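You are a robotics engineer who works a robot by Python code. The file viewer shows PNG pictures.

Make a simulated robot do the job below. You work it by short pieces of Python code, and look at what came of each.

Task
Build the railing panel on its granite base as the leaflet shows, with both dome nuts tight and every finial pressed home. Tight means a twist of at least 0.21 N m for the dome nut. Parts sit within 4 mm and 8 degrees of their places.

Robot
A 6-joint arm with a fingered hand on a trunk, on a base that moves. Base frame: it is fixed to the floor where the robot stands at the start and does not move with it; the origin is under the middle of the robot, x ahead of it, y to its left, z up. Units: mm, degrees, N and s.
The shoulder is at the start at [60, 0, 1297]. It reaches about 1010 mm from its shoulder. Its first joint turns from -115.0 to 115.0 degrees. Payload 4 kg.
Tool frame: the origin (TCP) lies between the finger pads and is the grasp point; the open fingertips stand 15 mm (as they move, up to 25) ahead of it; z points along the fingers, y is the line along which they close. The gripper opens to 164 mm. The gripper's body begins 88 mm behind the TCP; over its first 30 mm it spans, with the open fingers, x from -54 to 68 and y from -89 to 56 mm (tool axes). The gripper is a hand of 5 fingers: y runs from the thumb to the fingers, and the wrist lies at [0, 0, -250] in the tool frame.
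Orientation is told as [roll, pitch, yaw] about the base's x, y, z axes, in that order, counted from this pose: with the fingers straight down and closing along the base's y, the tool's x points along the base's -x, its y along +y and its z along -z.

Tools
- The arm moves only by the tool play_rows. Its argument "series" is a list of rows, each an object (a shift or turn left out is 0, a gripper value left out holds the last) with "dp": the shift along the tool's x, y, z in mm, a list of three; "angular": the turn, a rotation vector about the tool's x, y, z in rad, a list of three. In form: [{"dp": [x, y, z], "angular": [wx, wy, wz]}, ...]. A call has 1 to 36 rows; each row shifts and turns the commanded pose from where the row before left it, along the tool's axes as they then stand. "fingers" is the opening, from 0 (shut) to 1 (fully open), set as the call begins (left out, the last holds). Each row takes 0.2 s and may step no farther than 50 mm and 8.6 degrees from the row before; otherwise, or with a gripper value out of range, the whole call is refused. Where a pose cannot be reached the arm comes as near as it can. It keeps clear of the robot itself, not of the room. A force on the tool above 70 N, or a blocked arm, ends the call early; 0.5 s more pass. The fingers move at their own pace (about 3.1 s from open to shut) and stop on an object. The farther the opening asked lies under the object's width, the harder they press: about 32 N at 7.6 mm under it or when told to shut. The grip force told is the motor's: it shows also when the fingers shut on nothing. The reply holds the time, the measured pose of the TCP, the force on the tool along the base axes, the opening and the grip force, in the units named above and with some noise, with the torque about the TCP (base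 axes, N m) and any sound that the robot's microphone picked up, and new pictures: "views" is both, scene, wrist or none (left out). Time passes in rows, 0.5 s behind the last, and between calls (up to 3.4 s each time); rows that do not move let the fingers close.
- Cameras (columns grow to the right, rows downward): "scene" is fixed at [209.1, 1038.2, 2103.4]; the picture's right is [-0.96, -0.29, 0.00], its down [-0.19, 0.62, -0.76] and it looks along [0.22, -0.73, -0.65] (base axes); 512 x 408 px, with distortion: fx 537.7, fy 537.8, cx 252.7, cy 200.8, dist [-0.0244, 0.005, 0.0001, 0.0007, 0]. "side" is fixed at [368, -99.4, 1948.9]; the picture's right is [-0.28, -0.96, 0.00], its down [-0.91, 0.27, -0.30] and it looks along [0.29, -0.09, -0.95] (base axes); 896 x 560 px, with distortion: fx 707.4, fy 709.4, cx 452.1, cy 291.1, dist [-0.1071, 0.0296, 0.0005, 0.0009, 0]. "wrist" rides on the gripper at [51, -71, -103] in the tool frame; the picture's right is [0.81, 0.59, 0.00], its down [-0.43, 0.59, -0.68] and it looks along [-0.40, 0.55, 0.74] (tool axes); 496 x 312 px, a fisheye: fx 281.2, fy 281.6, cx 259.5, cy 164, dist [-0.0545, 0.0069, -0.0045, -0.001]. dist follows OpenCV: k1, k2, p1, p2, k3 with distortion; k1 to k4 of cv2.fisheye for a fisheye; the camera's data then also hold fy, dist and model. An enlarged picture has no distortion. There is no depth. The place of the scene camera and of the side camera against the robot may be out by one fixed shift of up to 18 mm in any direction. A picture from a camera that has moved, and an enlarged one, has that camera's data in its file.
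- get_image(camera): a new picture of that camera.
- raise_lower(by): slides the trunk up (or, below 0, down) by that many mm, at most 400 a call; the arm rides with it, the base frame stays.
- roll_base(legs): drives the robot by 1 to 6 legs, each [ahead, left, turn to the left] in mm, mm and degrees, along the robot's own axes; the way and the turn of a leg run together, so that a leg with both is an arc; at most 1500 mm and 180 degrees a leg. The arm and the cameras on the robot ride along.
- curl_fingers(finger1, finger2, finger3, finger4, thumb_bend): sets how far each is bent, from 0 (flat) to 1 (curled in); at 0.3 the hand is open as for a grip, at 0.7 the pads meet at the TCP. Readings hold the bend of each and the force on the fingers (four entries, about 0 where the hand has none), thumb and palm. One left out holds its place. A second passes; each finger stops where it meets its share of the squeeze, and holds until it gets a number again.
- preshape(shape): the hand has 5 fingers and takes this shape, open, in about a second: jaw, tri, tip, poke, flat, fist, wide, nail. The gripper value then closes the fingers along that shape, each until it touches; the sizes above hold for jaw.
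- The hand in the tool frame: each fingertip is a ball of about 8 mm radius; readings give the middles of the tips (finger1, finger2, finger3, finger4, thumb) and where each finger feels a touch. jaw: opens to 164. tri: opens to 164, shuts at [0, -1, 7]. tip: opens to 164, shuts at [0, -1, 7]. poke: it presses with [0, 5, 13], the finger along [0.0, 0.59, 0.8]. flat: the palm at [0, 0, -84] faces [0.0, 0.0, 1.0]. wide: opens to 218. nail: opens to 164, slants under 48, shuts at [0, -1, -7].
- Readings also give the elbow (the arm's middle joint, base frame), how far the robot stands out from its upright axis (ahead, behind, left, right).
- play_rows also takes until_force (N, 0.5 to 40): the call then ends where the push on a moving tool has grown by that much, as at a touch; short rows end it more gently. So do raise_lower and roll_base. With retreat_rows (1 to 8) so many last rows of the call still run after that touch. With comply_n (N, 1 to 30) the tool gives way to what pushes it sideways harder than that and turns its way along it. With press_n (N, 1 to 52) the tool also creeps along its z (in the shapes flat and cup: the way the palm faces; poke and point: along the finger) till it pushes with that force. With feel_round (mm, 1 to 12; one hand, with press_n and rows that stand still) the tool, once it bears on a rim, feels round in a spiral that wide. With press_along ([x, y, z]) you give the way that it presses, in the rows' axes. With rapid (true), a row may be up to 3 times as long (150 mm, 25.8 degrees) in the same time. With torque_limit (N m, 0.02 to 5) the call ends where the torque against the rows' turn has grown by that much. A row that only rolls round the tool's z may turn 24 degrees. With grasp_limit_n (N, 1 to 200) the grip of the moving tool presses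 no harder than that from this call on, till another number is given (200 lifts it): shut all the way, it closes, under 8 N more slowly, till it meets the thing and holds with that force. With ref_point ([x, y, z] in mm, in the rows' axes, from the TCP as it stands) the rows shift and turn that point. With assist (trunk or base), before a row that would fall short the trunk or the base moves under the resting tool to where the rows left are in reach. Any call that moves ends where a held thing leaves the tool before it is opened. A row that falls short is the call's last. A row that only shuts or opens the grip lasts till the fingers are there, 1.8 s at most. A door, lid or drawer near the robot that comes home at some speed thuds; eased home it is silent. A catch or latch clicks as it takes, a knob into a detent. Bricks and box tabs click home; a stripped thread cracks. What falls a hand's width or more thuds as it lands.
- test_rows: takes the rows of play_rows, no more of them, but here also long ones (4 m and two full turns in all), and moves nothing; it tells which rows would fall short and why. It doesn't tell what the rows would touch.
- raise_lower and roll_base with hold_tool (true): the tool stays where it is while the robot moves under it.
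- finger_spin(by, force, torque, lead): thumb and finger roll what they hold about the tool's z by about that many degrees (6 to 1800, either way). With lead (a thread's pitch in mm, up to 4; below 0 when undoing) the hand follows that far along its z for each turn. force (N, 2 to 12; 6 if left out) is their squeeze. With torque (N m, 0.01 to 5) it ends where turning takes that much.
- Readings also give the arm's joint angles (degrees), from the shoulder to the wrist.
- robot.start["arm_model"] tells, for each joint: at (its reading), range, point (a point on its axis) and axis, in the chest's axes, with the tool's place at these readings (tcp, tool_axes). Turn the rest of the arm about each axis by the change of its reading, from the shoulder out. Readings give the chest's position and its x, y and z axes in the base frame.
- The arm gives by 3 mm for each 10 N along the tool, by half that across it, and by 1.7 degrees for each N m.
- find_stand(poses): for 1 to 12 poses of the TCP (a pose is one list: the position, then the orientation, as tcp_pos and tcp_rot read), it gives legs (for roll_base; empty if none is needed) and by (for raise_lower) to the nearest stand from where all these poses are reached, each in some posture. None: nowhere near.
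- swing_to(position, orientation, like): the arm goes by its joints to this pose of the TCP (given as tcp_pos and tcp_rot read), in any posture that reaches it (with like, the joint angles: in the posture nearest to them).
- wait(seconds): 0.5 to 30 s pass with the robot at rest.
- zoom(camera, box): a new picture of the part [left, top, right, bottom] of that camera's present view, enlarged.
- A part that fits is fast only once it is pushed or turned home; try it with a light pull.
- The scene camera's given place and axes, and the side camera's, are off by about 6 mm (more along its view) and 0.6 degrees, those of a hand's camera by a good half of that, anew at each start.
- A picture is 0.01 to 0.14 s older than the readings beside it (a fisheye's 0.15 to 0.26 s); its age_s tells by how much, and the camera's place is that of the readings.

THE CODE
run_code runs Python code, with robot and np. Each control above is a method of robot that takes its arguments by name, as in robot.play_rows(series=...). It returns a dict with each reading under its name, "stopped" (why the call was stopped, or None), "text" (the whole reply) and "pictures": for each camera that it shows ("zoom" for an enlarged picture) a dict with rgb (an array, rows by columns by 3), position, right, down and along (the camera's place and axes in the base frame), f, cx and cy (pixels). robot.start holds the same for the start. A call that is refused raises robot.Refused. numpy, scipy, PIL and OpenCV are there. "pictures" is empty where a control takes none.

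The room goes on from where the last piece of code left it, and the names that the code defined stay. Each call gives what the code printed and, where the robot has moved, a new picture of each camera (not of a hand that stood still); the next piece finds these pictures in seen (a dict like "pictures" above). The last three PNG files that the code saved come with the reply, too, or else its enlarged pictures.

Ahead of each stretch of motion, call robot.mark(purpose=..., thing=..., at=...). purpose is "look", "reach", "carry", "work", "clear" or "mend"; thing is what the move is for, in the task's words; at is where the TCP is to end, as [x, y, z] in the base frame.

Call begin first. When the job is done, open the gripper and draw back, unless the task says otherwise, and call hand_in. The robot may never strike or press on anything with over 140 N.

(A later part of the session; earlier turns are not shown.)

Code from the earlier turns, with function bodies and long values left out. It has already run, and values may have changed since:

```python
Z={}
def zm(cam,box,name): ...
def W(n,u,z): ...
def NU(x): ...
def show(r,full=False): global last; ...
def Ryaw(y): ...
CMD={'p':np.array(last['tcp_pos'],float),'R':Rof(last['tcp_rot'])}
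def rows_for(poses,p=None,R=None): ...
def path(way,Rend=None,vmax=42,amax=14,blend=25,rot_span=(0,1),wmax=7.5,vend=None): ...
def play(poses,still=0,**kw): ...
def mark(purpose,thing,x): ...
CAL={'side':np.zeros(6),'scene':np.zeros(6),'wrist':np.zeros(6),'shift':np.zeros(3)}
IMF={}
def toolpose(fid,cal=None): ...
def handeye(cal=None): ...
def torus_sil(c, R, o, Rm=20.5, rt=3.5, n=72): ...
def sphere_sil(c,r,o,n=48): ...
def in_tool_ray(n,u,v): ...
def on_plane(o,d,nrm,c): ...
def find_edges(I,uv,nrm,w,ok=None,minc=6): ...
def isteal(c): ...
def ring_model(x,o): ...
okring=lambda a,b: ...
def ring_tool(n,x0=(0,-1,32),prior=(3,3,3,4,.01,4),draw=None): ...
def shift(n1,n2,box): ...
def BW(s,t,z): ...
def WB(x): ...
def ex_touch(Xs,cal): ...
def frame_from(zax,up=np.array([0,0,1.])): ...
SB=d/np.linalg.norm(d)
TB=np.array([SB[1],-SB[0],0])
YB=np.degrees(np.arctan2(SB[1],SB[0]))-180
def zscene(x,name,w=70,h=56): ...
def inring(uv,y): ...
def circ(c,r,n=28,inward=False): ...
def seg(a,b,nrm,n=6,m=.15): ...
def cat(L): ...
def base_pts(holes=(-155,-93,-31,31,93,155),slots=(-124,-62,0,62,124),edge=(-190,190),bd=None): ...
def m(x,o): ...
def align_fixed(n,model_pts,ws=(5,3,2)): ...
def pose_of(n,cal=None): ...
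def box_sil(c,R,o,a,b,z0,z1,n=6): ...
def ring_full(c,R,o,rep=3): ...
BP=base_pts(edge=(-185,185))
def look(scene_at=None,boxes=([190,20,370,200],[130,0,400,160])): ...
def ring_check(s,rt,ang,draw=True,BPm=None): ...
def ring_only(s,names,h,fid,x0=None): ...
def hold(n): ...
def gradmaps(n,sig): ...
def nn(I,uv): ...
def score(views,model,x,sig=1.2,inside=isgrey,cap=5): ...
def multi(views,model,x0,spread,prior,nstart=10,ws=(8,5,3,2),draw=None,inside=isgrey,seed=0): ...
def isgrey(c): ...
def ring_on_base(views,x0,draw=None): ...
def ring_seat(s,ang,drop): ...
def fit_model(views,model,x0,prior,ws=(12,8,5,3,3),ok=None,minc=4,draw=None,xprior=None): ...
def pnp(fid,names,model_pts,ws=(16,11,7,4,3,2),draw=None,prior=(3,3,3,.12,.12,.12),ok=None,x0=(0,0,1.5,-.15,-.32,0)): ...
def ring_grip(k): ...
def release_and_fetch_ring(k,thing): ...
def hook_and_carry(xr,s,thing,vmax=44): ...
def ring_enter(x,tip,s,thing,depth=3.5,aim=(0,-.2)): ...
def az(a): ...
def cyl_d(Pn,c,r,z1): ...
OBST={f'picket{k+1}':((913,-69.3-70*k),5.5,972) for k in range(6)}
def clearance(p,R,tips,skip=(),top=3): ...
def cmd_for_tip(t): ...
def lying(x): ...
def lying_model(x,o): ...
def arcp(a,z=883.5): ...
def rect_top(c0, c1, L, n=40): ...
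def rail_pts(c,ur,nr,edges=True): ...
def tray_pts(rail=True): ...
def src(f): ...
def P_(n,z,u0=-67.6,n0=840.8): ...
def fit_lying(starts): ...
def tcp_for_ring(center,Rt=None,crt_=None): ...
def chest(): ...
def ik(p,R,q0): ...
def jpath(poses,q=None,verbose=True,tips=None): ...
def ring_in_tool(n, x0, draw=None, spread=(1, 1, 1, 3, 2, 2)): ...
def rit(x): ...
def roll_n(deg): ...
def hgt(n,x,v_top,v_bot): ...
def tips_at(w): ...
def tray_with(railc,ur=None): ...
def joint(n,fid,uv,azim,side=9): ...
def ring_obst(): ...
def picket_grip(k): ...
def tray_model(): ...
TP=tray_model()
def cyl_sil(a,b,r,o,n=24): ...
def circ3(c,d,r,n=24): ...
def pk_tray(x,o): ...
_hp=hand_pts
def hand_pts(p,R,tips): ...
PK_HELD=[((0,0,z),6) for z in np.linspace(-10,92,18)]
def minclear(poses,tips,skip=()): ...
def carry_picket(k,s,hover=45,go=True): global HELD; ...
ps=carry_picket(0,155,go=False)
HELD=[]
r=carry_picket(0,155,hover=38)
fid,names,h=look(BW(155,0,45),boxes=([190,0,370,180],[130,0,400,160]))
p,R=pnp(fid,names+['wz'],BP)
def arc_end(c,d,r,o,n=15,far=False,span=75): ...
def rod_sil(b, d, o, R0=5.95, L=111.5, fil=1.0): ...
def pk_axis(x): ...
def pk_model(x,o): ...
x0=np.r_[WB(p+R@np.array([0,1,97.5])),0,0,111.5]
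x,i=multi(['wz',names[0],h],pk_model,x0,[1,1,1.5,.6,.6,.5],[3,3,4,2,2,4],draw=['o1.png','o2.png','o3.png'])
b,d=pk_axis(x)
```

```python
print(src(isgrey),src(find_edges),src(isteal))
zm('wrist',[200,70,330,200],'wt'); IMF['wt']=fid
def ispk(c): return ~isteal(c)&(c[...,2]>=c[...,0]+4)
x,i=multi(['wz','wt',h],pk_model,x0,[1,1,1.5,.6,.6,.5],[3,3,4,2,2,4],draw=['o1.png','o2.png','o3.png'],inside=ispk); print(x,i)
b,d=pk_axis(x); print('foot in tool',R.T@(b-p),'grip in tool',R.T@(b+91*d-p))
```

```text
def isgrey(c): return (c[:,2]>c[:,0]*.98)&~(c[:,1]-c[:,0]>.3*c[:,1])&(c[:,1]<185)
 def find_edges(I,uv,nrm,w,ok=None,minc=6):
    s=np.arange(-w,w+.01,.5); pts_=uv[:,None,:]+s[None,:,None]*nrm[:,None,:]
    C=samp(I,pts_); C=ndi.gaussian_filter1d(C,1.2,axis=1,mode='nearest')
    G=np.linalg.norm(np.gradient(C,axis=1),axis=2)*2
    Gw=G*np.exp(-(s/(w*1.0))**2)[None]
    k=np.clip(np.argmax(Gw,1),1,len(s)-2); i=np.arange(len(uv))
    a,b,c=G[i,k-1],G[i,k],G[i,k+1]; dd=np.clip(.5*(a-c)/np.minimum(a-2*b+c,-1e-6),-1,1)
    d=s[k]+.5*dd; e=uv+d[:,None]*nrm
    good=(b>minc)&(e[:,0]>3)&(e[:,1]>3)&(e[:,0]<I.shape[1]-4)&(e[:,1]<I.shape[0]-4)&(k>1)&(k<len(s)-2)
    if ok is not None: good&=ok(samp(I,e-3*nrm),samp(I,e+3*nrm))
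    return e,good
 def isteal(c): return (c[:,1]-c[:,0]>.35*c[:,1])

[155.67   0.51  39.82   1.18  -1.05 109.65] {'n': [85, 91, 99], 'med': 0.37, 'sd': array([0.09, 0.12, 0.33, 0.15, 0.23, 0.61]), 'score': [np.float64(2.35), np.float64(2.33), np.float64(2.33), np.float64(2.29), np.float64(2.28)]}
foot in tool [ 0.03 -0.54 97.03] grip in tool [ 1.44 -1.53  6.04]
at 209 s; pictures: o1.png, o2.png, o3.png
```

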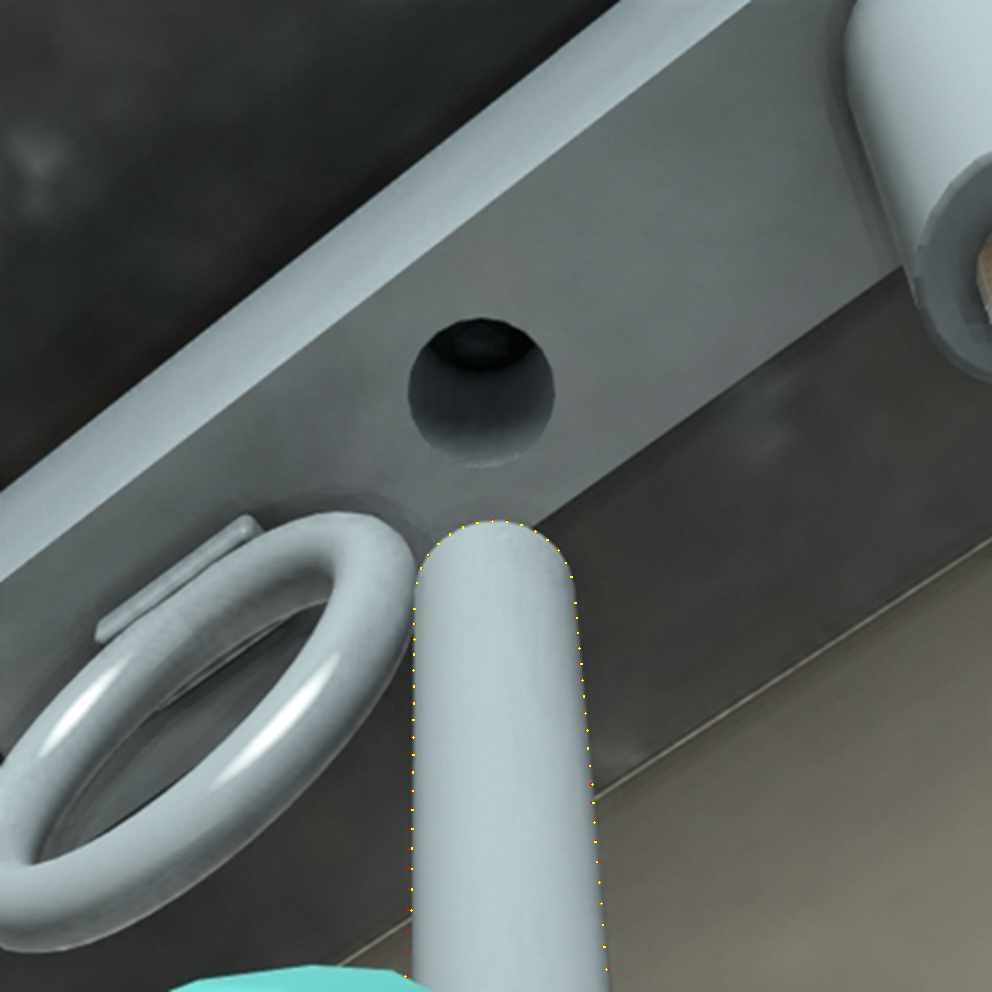

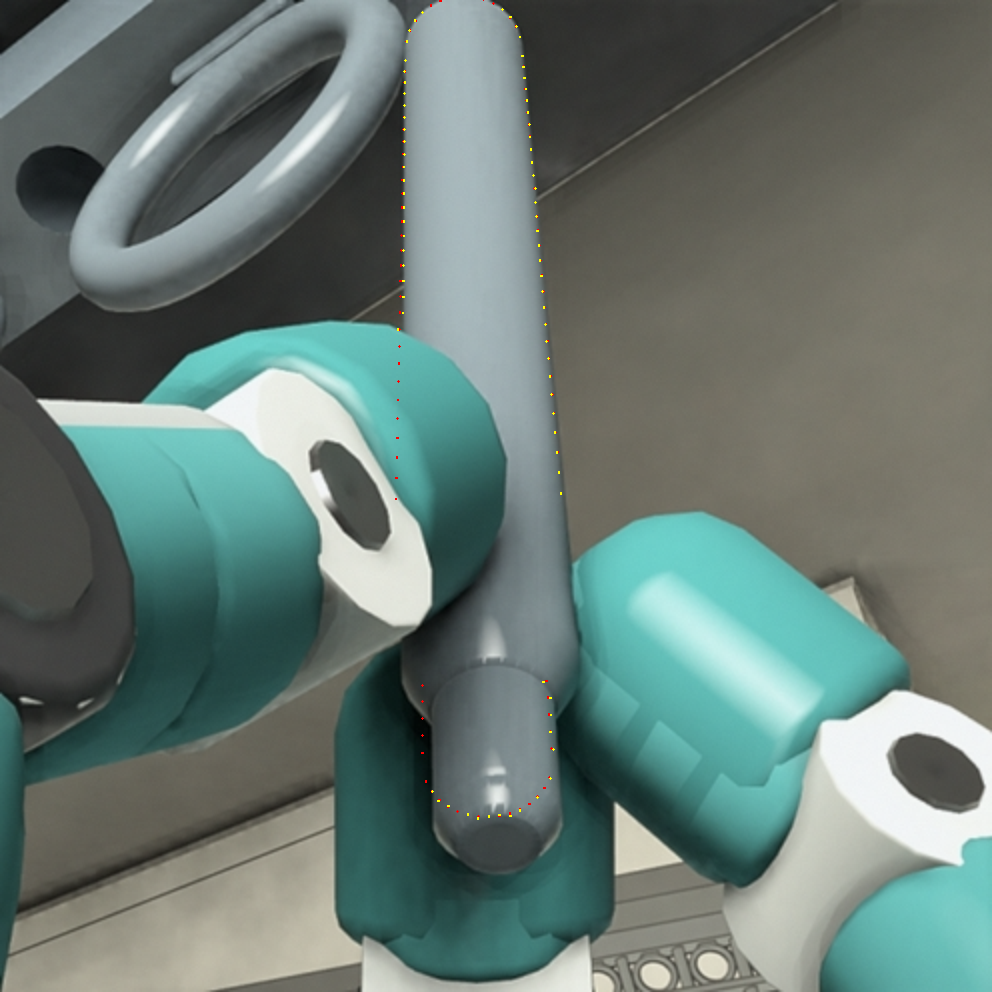

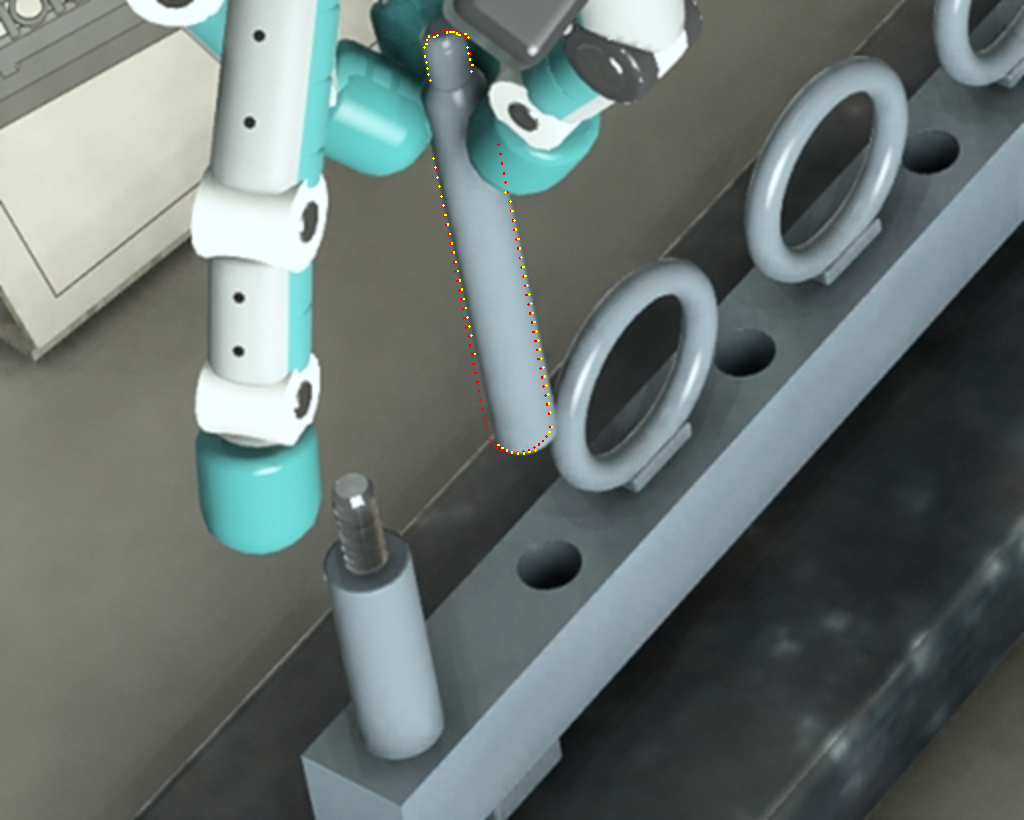

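```python
def pk_fit(views,x0,draw=None,prior=(3,3,3,2,2,.3)):
    x,i=fit_model(views,pk_model,x0,prior,ws=(9,6,4,3,2),ok=lambda a,b:ispk(a),draw=draw); b,d=pk_axis(x)
    print('foot',x,i['n'],i['med'],'| in tool foot',R.T@(b-p),'grip',R.T@(b+91*d-p)); return x
xa=pk_fit(['wz','wt',h],[155.3,.5,39.5,.5,.3,112],draw=['o1.png','o2.png','o3.png'])
xb=pk_fit(['wz','wt'],[155.3,.5,39.5,.5,.3,112])
xc=pk_fit([h],xb,prior=(1,1,1,.5,.5,.3))
```

```text
foot [155.69   0.42  39.89   0.61   0.22 112.02] [85, 95, 87] 0.34 | in tool foot [ 0.05 -0.63 96.96] grip [0.54 0.4  5.97]
foot [155.47   0.74  38.88   0.3    0.65 111.86] [85, 93] 0.25 | in tool foot [-0.17 -0.31 97.97] grip [-0.16  1.4   6.98]
foot [154.55  -0.07  38.64   1.03   0.21 111.71] [122] 0.26 | in tool foot [-1.08 -1.12 98.21] grip [ 0.08 -0.1   7.22]
at 209 s; pictures: o1.png, o2.png, o3.png
```

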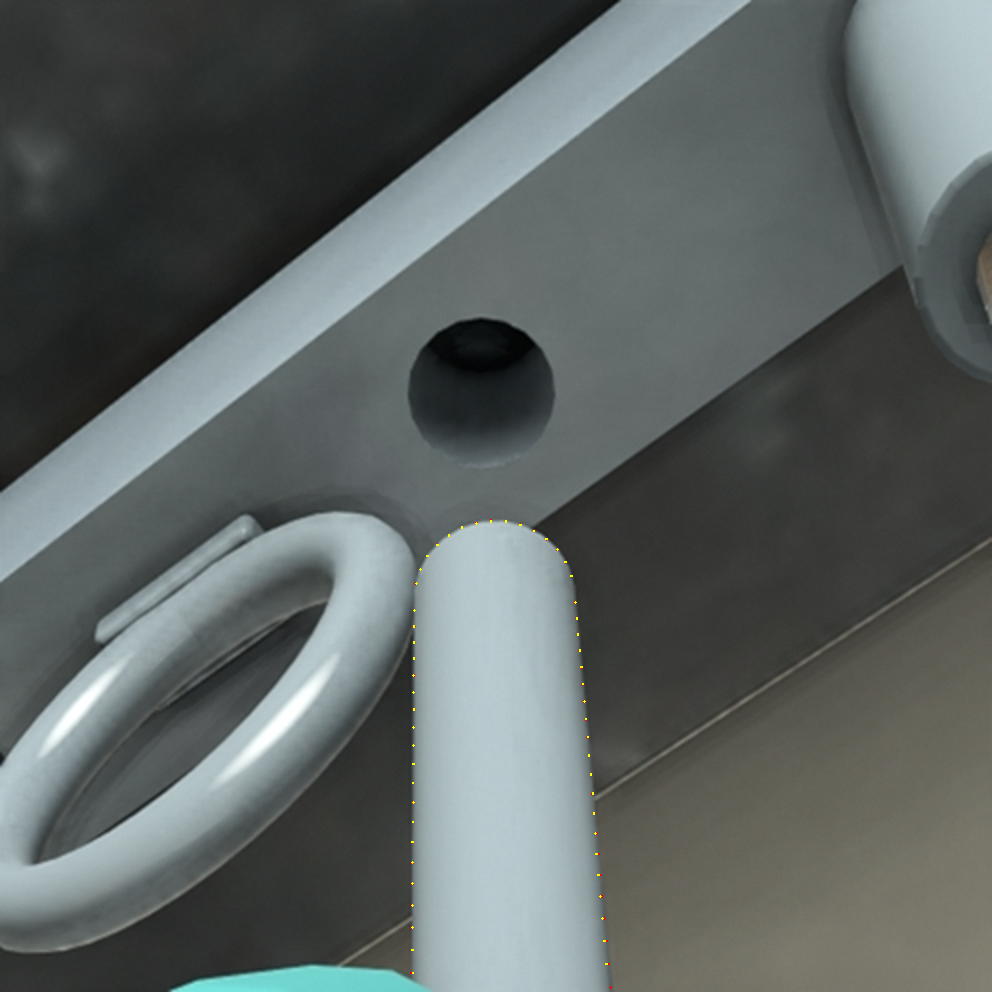

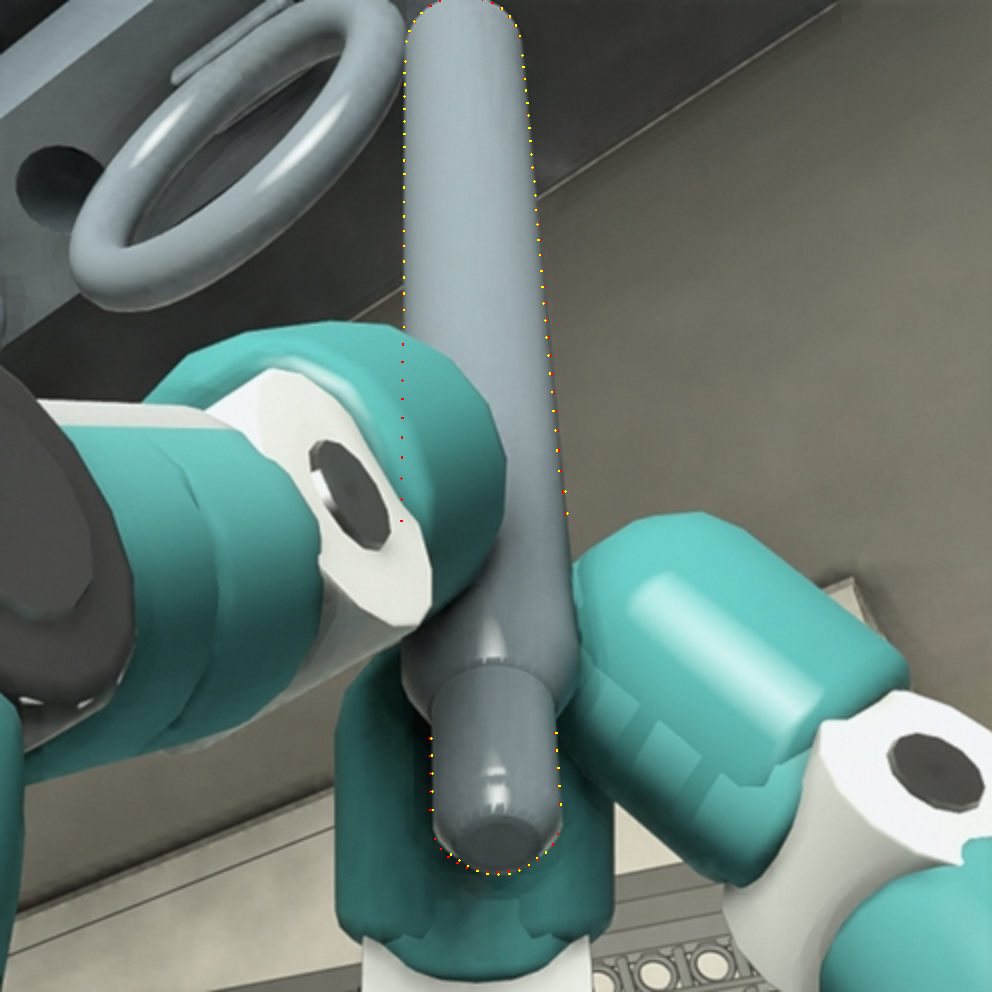

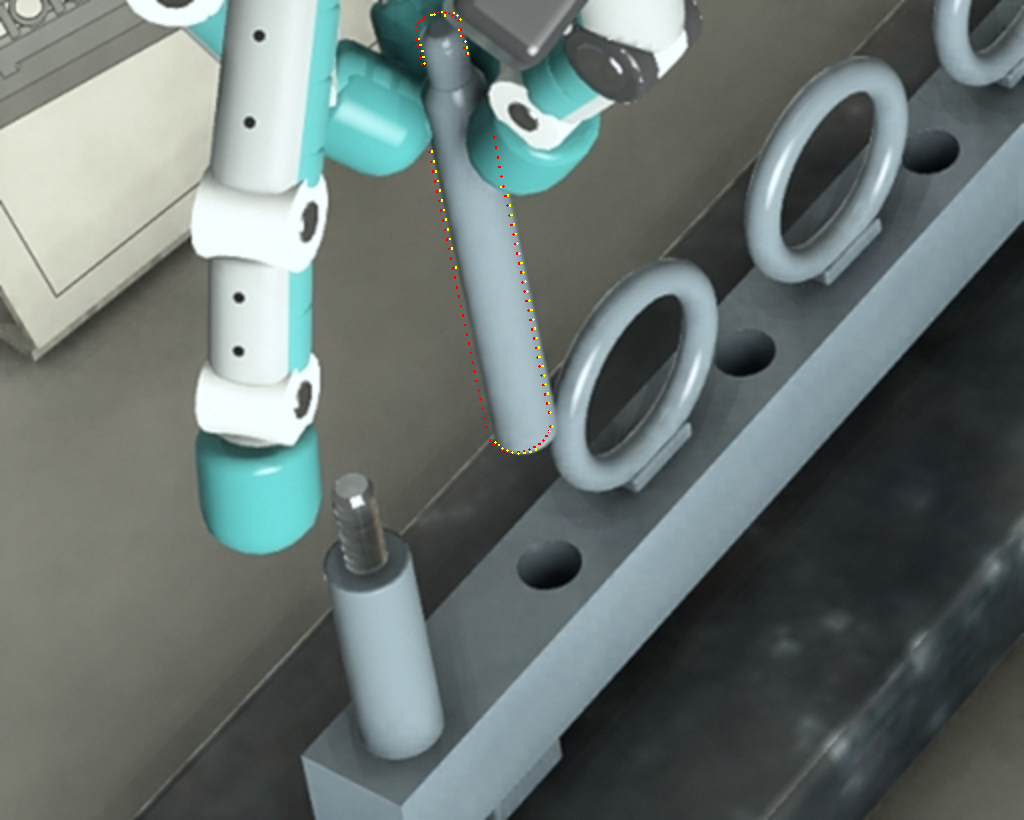

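```python
def pk_look(s,x0,draw=True):
    global fid,names,h,p,R
    fid,names,h=look(BW(s,0,max(25,x0[2]+10)),boxes=([218,25,304,111],[130,0,400,160],[200,70,330,200]))
    CAL[fid]=np.r_[0,0,0,0,-.3,0]
    p,R=pnp(fid,names[:2],BP); align_fixed(h,BP); print('tool in B',WB(p),'cmd',WB(CMD['p']))
    xb=pk_fit([names[0],names[2]],x0,draw=['o1.png','o2.png'] if draw else None)
    xc=pk_fit([h],xb,prior=(1,1,1,.5,.5,.3),draw=['o3.png'] if draw else None); return xb,xc
p0=CMD['p'].copy(); g=p0-0.1*SB-0.3*TB+[0,0,-36]
mark('work','picket 1',g+[0,0,-41])
r=play(path([g],amax=5,vmax=12,vend=3),still=1)
xb,xc=pk_look(155,[155,0,3,.5,.4,112])
```

```text
t 210.7 stop None | nuz [ 649.18  433.53 1015.5 ] rot [0.1, -0.2, -102.9] F [-0.35  0.94 -0.8 ] M [0.01, 0.0, 0.03] w 8.1 grip 8.7 [0.0, 5.0, 4.7, 0.0, 7.1, 0.0]
    ['touch: [-, [4.4, 5.1, 7.9], [-2.8, 4.5, 7.1], -, [0.0, -5.5, 5.3]]', "joints allow a turn about the tool's z of: [120.0, -220.0]"]
    cmd [ 649.24  433.45 1016.51] meas-cmd [-0.06  0.08 -1.01]
f72 pnp d [-1.32  0.67  2.21] [-0.16 -0.29 -0.05] [39, 119] 0.47 [0.24 0.18 0.44]
h72 shift [0.27 0.17] [146] 0.31
tool in B [157.42  -1.62 101.33] cmd [154.9  -0.3  99.5]
foot [156.27  -1.15   3.94   0.96   0.29 111.97] [85, 98] 0.15 | in tool foot [-0.57 -0.29 97.39] grip [0.41 0.88 6.41]
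foot [155.55  -1.5    3.81   1.06  -0.21 111.87] [124] 0.46 | in tool foot [-1.29 -0.64 97.53] grip [-0.15 -0.26  6.54]
at 211 s; pictures: scene, wrist, side, o1.png, o2.png, o3.png
```

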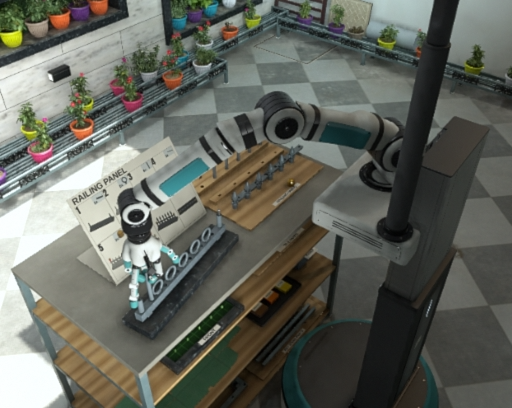

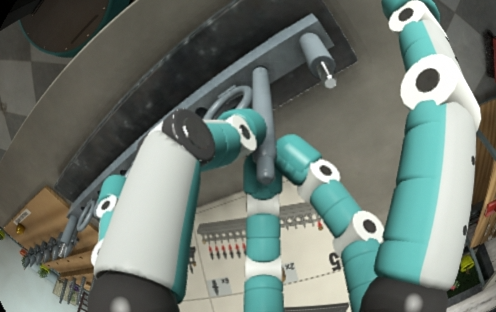

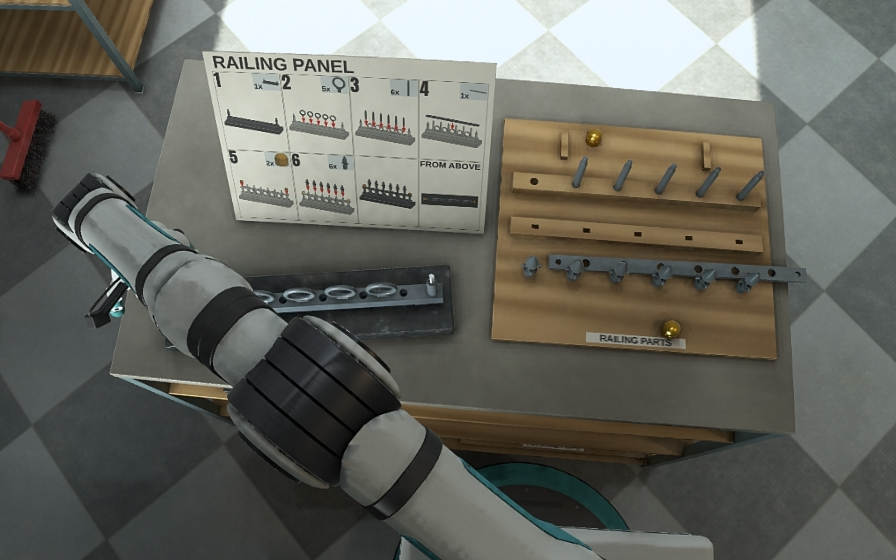

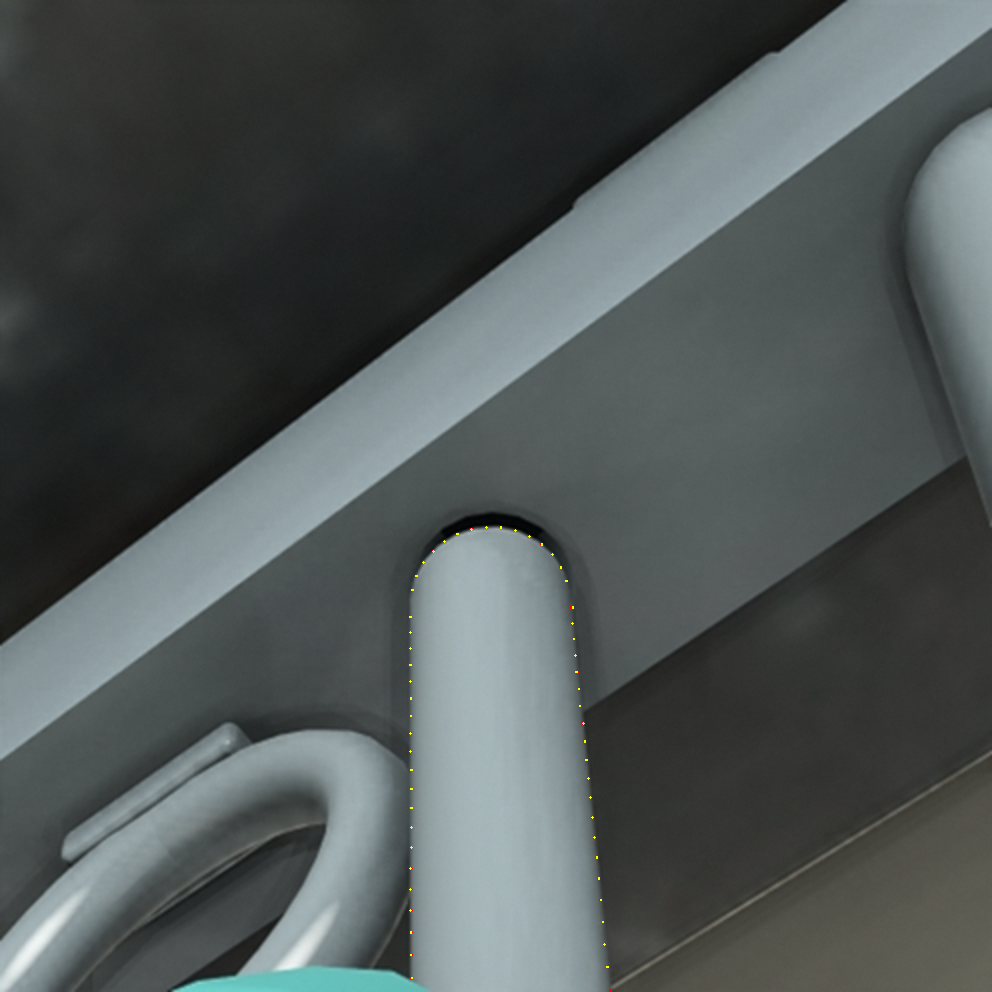

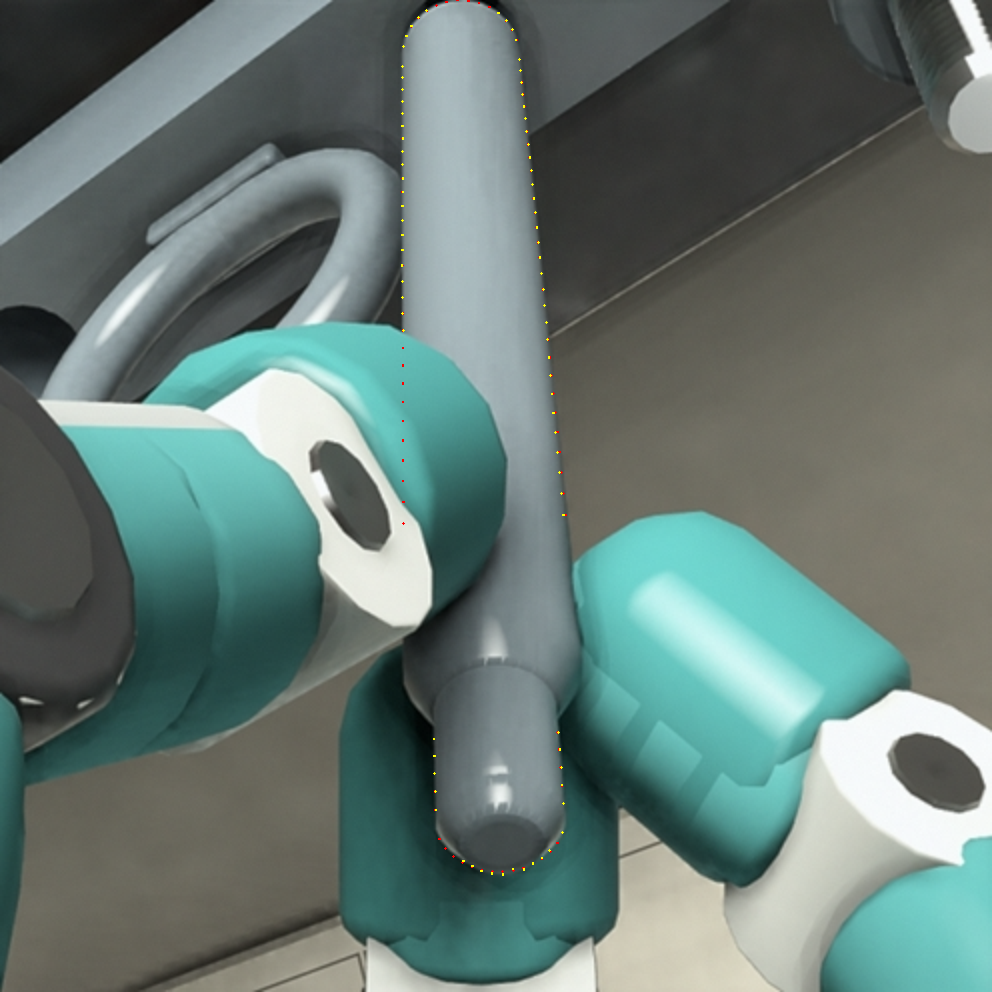

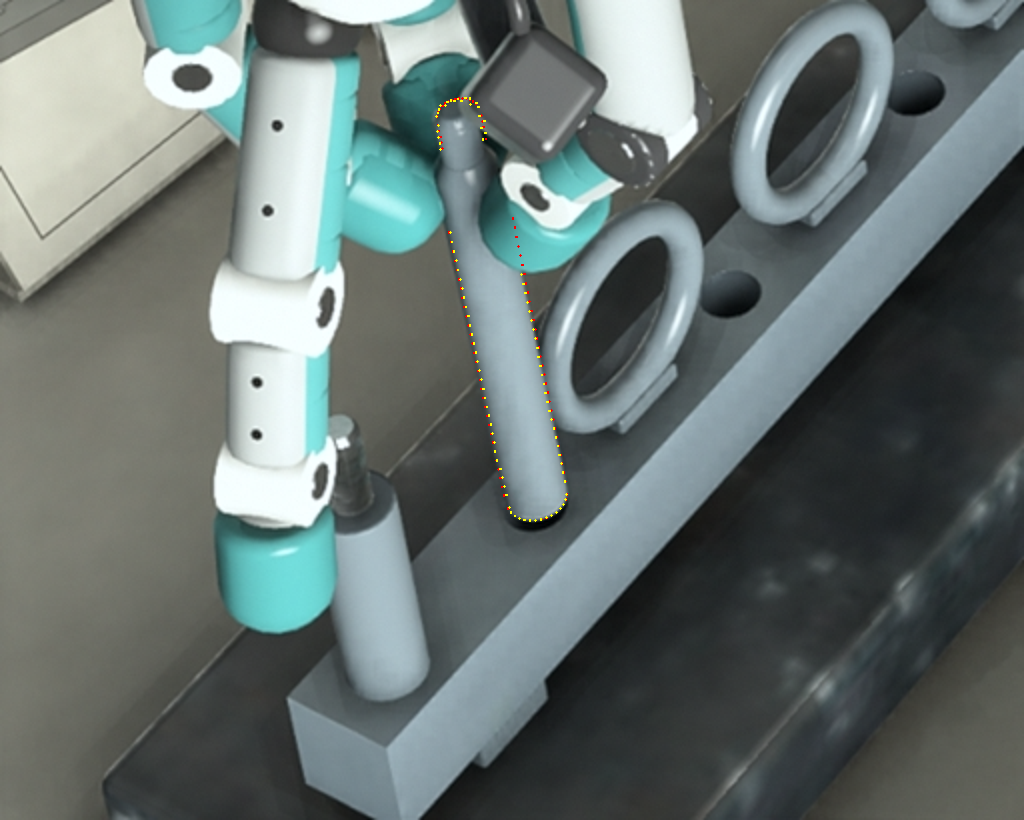

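```python
def pk_insert(corr,z_foot,lean=(0,0),depth=38):
    p0=CMD['p'].copy(); c=corr[0]*SB+corr[1]*TB; l=-(lean[0]*SB+lean[1]*TB); R_=CMD['R']
    ps=[(p0+c+[0,0,-.3*z_foot],R_),(p0+c+[0,0,-z_foot+.3],R_),(p0+c+[0,0,-z_foot-2],R_),(p0+c+.3*l+[0,0,-z_foot-5.5],R_)]
    ps+=[(p0+c+l+[0,0,-z_foot-d],R_) for d in list(np.linspace(10.5,depth-3,6))+[depth-.5,depth+1.5,depth+3]]
    r=play(ps,until_force=3.5); print('went down',p0[2]-r['tcp_pos'][2]); return r
r=pk_insert((-.6,1.0),3.2,lean=(.8,0))
fid,names,h=look(BW(155,0,35),boxes=([190,0,370,180],))
```

```text
t 213.1 stop stopped in row 9: the force on the tool changed by as much as was asked; the commanded pose now lies on the row's line, as far along as the tool got | nuz [650.93 433.12 989.9 ] rot [0.1, -0.2, -102.9] F [ 0.21 -0.56  1.2 ] M [0.03, 0.0, -0.02] w 8.4 grip 9.1 [0.0, 5.6, 5.2, 0.1, 8.3, 0.0]
    ['touch: [-, [3.7, 4.7, 6.9], [-3.6, 3.3, 6.0], -, [-0.2, -5.8, 6.5]]', "joints allow a turn about the tool's z of: [120.0, -220.0]", "stopped in row 9: the force on the tool changed by as much as was asked; the commanded pose now lies on the row's line, as far along as the tool got"]
    cmd [650.93 433.12 989.9 ] meas-cmd [0. 0. 0.]
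went down 26.60779719384766
at 213 s; pictures: scene, wrist, side, w73_0.png, h73.png
```

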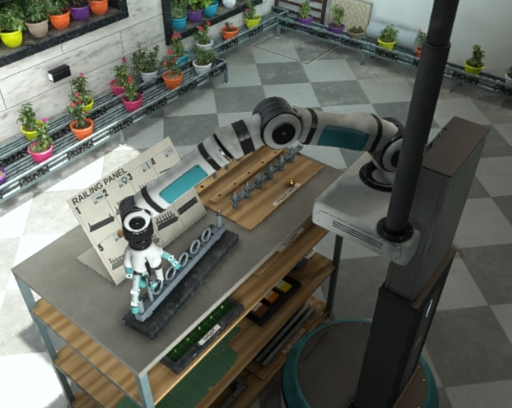

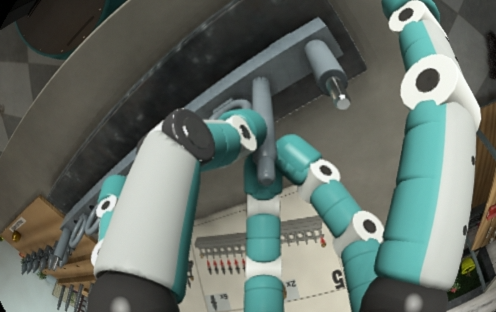

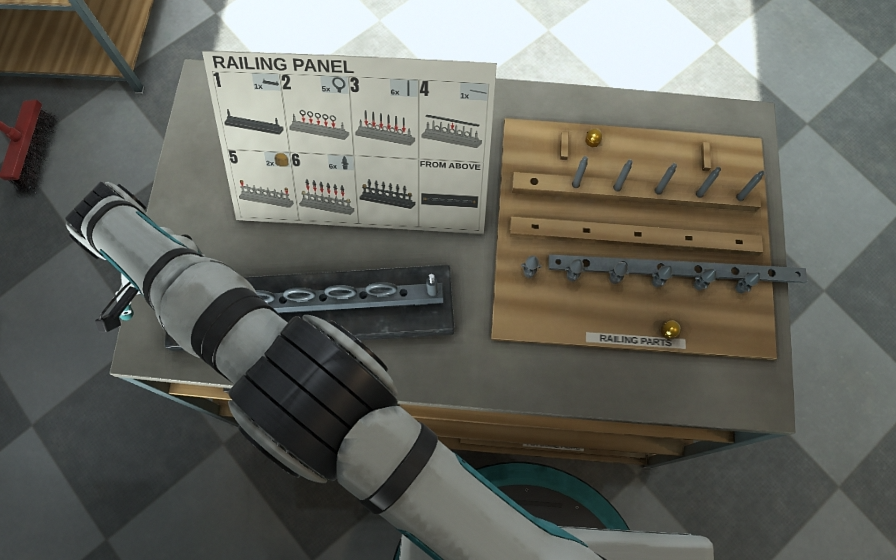

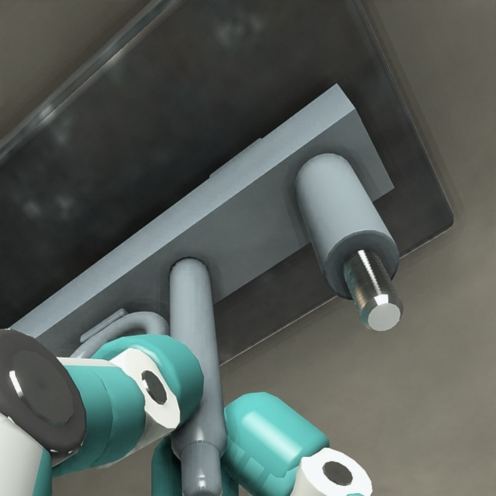

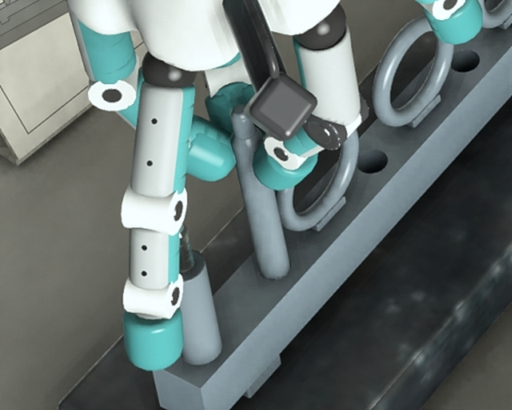

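```python
print('rail height',hgt('h72',BW(215,-12,0),372,420))
p,R=pnp(fid,names,BP); align_fixed(h,BP); print('tool in B',WB(p))
zm('side',[222,160,362,222],'lf1'); zm('side',[350,105,490,175],'lf2'); zscene(BW(170,0,-15),'hb',w=50,h=40)
```

```text
rail height 28.785731480456136
f73 pnp d [ 1.03  0.94 -2.4 ] [-0.13 -0.34  0.02] [52] 0.44 [0.24 0.31 0.65]
h73 shift [0.3  0.12] [150] 0.34
tool in B [154.99   2.06  71.13]
at 213 s; pictures: lf1.png, lf2.png, hb.png
```

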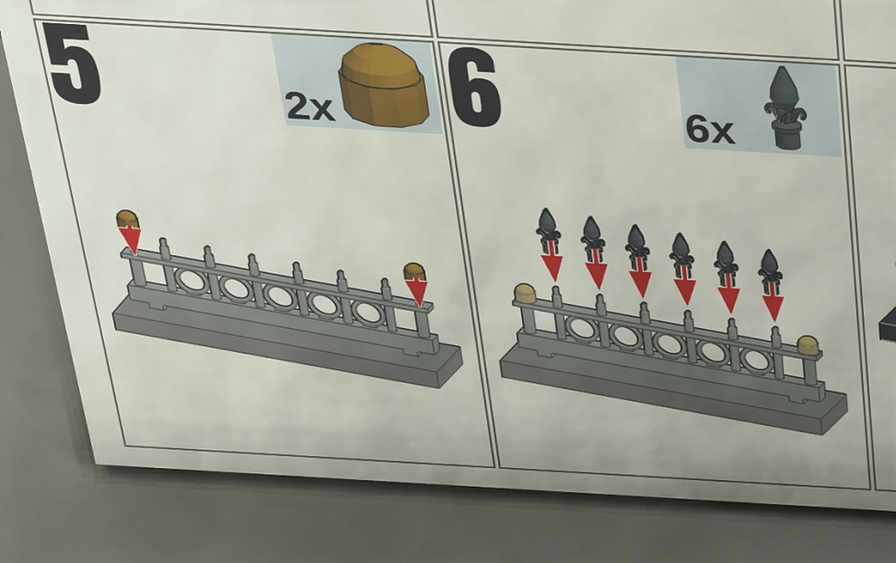

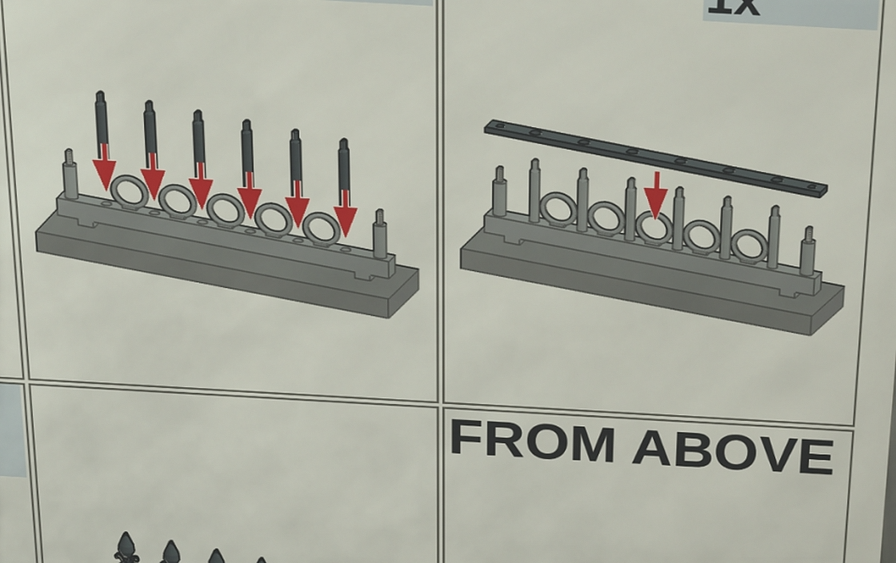

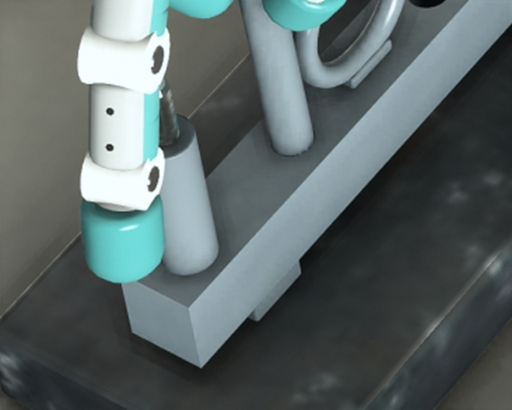

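```python
def pk_grip(k): return W(912.0-0.2*k+1.1,-70.15-70.0*k+0.3,955)
def release_fetch_picket(k,s_done):
    global fid,names,h,p,R
    p0=CMD['p'].copy(); mark('clear',f'picket {k}',p0+[0,0,45])
    r=play(hold(1),fingers=0.175)
    q=NU(BW(s_done,0,0)); OBST[f'set{s_done}']=((q[0],q[1]),6,1006.6)
    g=pk_grip(k); mark('reach',f'picket {k+1}',g)
    ps=path([p0+[0,0,62],W(830,max(NU(g)[1]+60,-200),1035),g+[0,0,66],g],Ryaw(YB),vmax=46,amax=12,vend=5,blend=[28,80,34],rot_span=(.15,.85))
    print(len(ps),'least clearance',minclear(ps,tips_at(29)))
    r=play(ps,still=1)
    fid,names,h=look(None,boxes=([200,50,330,180],[130,0,400,160]))
    hp,hR=handeye(); p,R=toolpose(fid)
    return pk_in_tool(names[0])
def pk_in_tool(n,draw='o1.png'):
    hp,hR=handeye(); v=[(n,lambda x:(hp,hR))]
    def mod(x,o):
        d=np.array([x[3],x[4],-1.]); d/=np.linalg.norm(d); top=np.array(x[:3]); b=top-112*d
        P,Nn=rod_sil(b,d,o,L=112); keep=P[:,2]<68; return P[keep] if 0 else P,Nn
    best=None
    for dx in ([0,0],[2,0],[-2,0],[0,2],[0,-2]):
        x,i=fit_model(v,mod,[dx[0],.5+dx[1],-14.4,0,0],[3,3,.6,.01,.01],ws=(12,8,5,3,2),ok=lambda a,b:ispk(a),xprior=[0,.5,-14.4,0,0])
        sc=sum(i['n'])/(i['med']+.3)
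        if best is None or sc>best[0]: best=(sc,x)
    x,i=fit_model(v,mod,best[1],[3,3,.6,.01,.01],ws=(3,2),ok=lambda a,b:ispk(a),xprior=[0,.5,-14.4,0,0],draw=[draw]); print('picket top in tool',x,i['n'],i['med']); return x
Z['w70_0'] and pk_in_tool('w70_0',draw='o2.png')
xt=release_fetch_picket(1,155)
```

```text
picket top in tool [ -0.07  -0.06 -14.32  -0.    -0.  ] [32] 0.12
t 214.8 stop None | nuz [650.93 433.12 989.9 ] rot [0.1, -0.2, -102.9] F [-0.32 -0.01  0.  ] M [-0.02, -0.02, 0.01] w 29.5 grip 0.1 [0.1, 0.0, 0.1, 0.0, 0.1, 0.0]
    ['mean force: [-0.09, 0.06, 0.11]', "joints allow a turn about the tool's z of: [120.0, -220.0]"]
    cmd [650.93 433.12 989.9 ] meas-cmd [0. 0. 0.]
23 least clearance (5.7, 'set155', 0)
t 219.7 stop None | nuz [ 911.72 -141.89  957.7 ] rot [0.1, -0.2, -102.9] F [0.97 0.26 0.6 ] M [0.03, -0.01, 0.01] w 29.5 grip 0.1 [0.0, 0.0, 0.0, 0.1, 0.0, 0.1]
    ["joints allow a turn about the tool's z of: [180.0, -160.0]"]
    cmd [ 912.9  -139.85  955.  ] meas-cmd [-1.18 -2.04  2.7 ]
picket top in tool [  2.08  -0.87 -14.24   0.     0.  ] [10] 0.26
at 220 s; pictures: scene, wrist, side, w74_0.png, w74_1.png, o1.png
```

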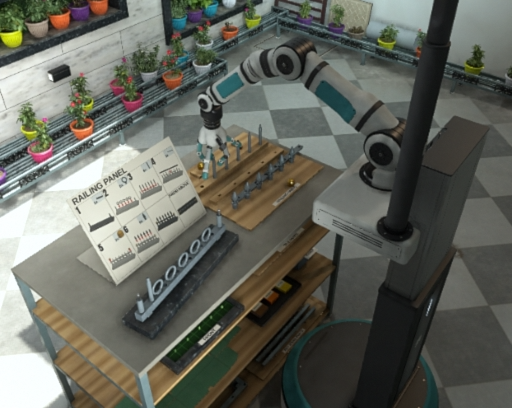

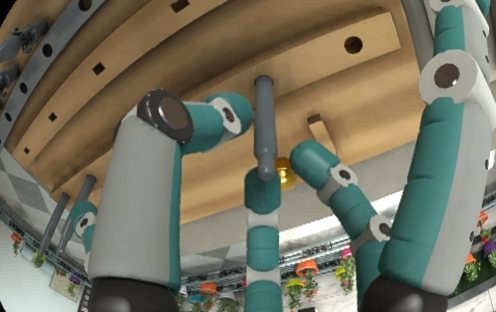

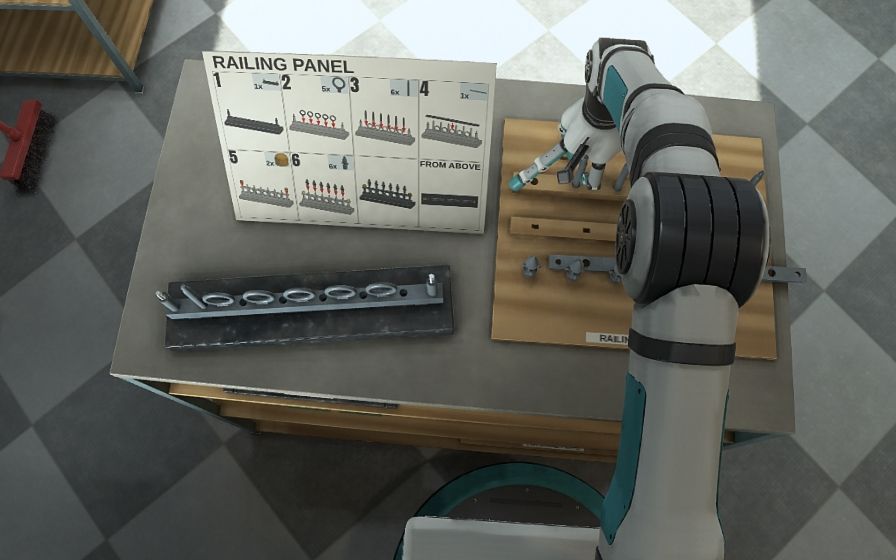

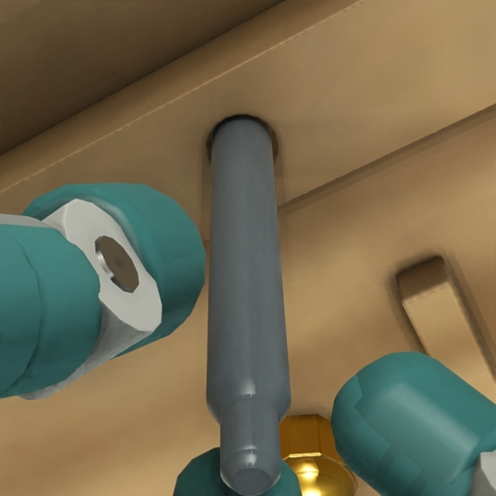

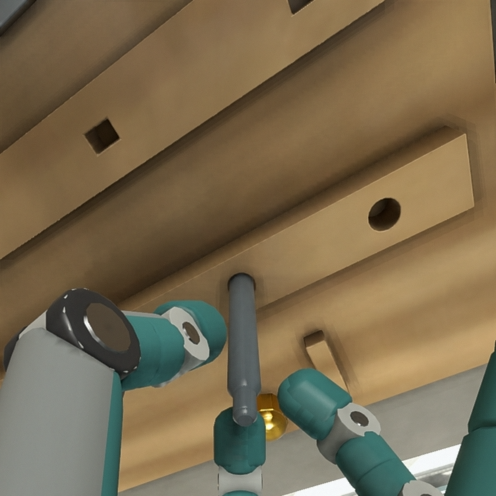

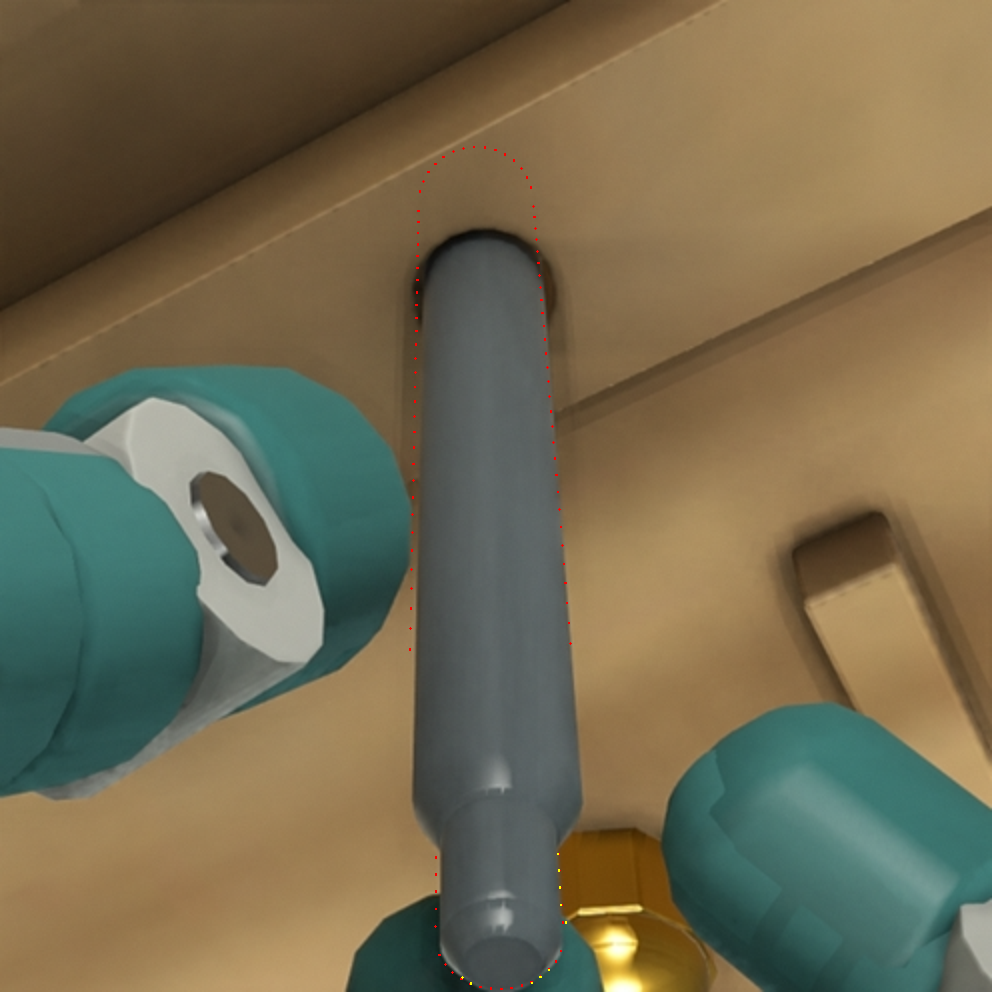

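```python
def ispk(c): return ~isteal(c)&(c[...,2]>=c[...,0]-1)
def pk_centre(k):
    global p,R
    hp,hR=handeye(); v=[(names[0],lambda x:(hp,hR))]
    p,R=pnp(fid,names,TP,x0=(0,0,0,0,0,0),prior=(3,3,3,.2,.2,.2))
    q=W(912.0-0.2*k,-70.15-70.0*k,950)
    mod=lambda x,o:cat([rod_sil(W(x[0],x[1],859.5),np.array([0,0,1.]),o,L=112)])
    def mod(x,o):
        P,Nn=rod_sil(W(x[0],x[1],859.5),np.array([0,0,1.]),o,L=112); i=np.r_[16:60,105:len(P)]; return P[i],Nn[i]
    x,i=fit_model([names[0]],mod,NU(q)[:2],[1,1],ws=(10,6,3,2),ok=lambda a,b:ispk(a),draw=['o1.png'])
    e=R.T@(W(x[0],x[1],950)-p); print('tool',NU(p),'picket',x,i['n'],'in tool',e); return e
e=pk_centre(1)
```

```text
f74 pnp d [-0.24 -0.45  2.39] [ 0.02  0.01 -0.04] [4, 61] 0.56 [0.36 0.39 0.34]
tool [ 910.84 -141.41  960.63] picket [ 912.82 -140.84] [28] in tool [ 0.35  2.02 10.63]
at 220 s; pictures: o1.png
```

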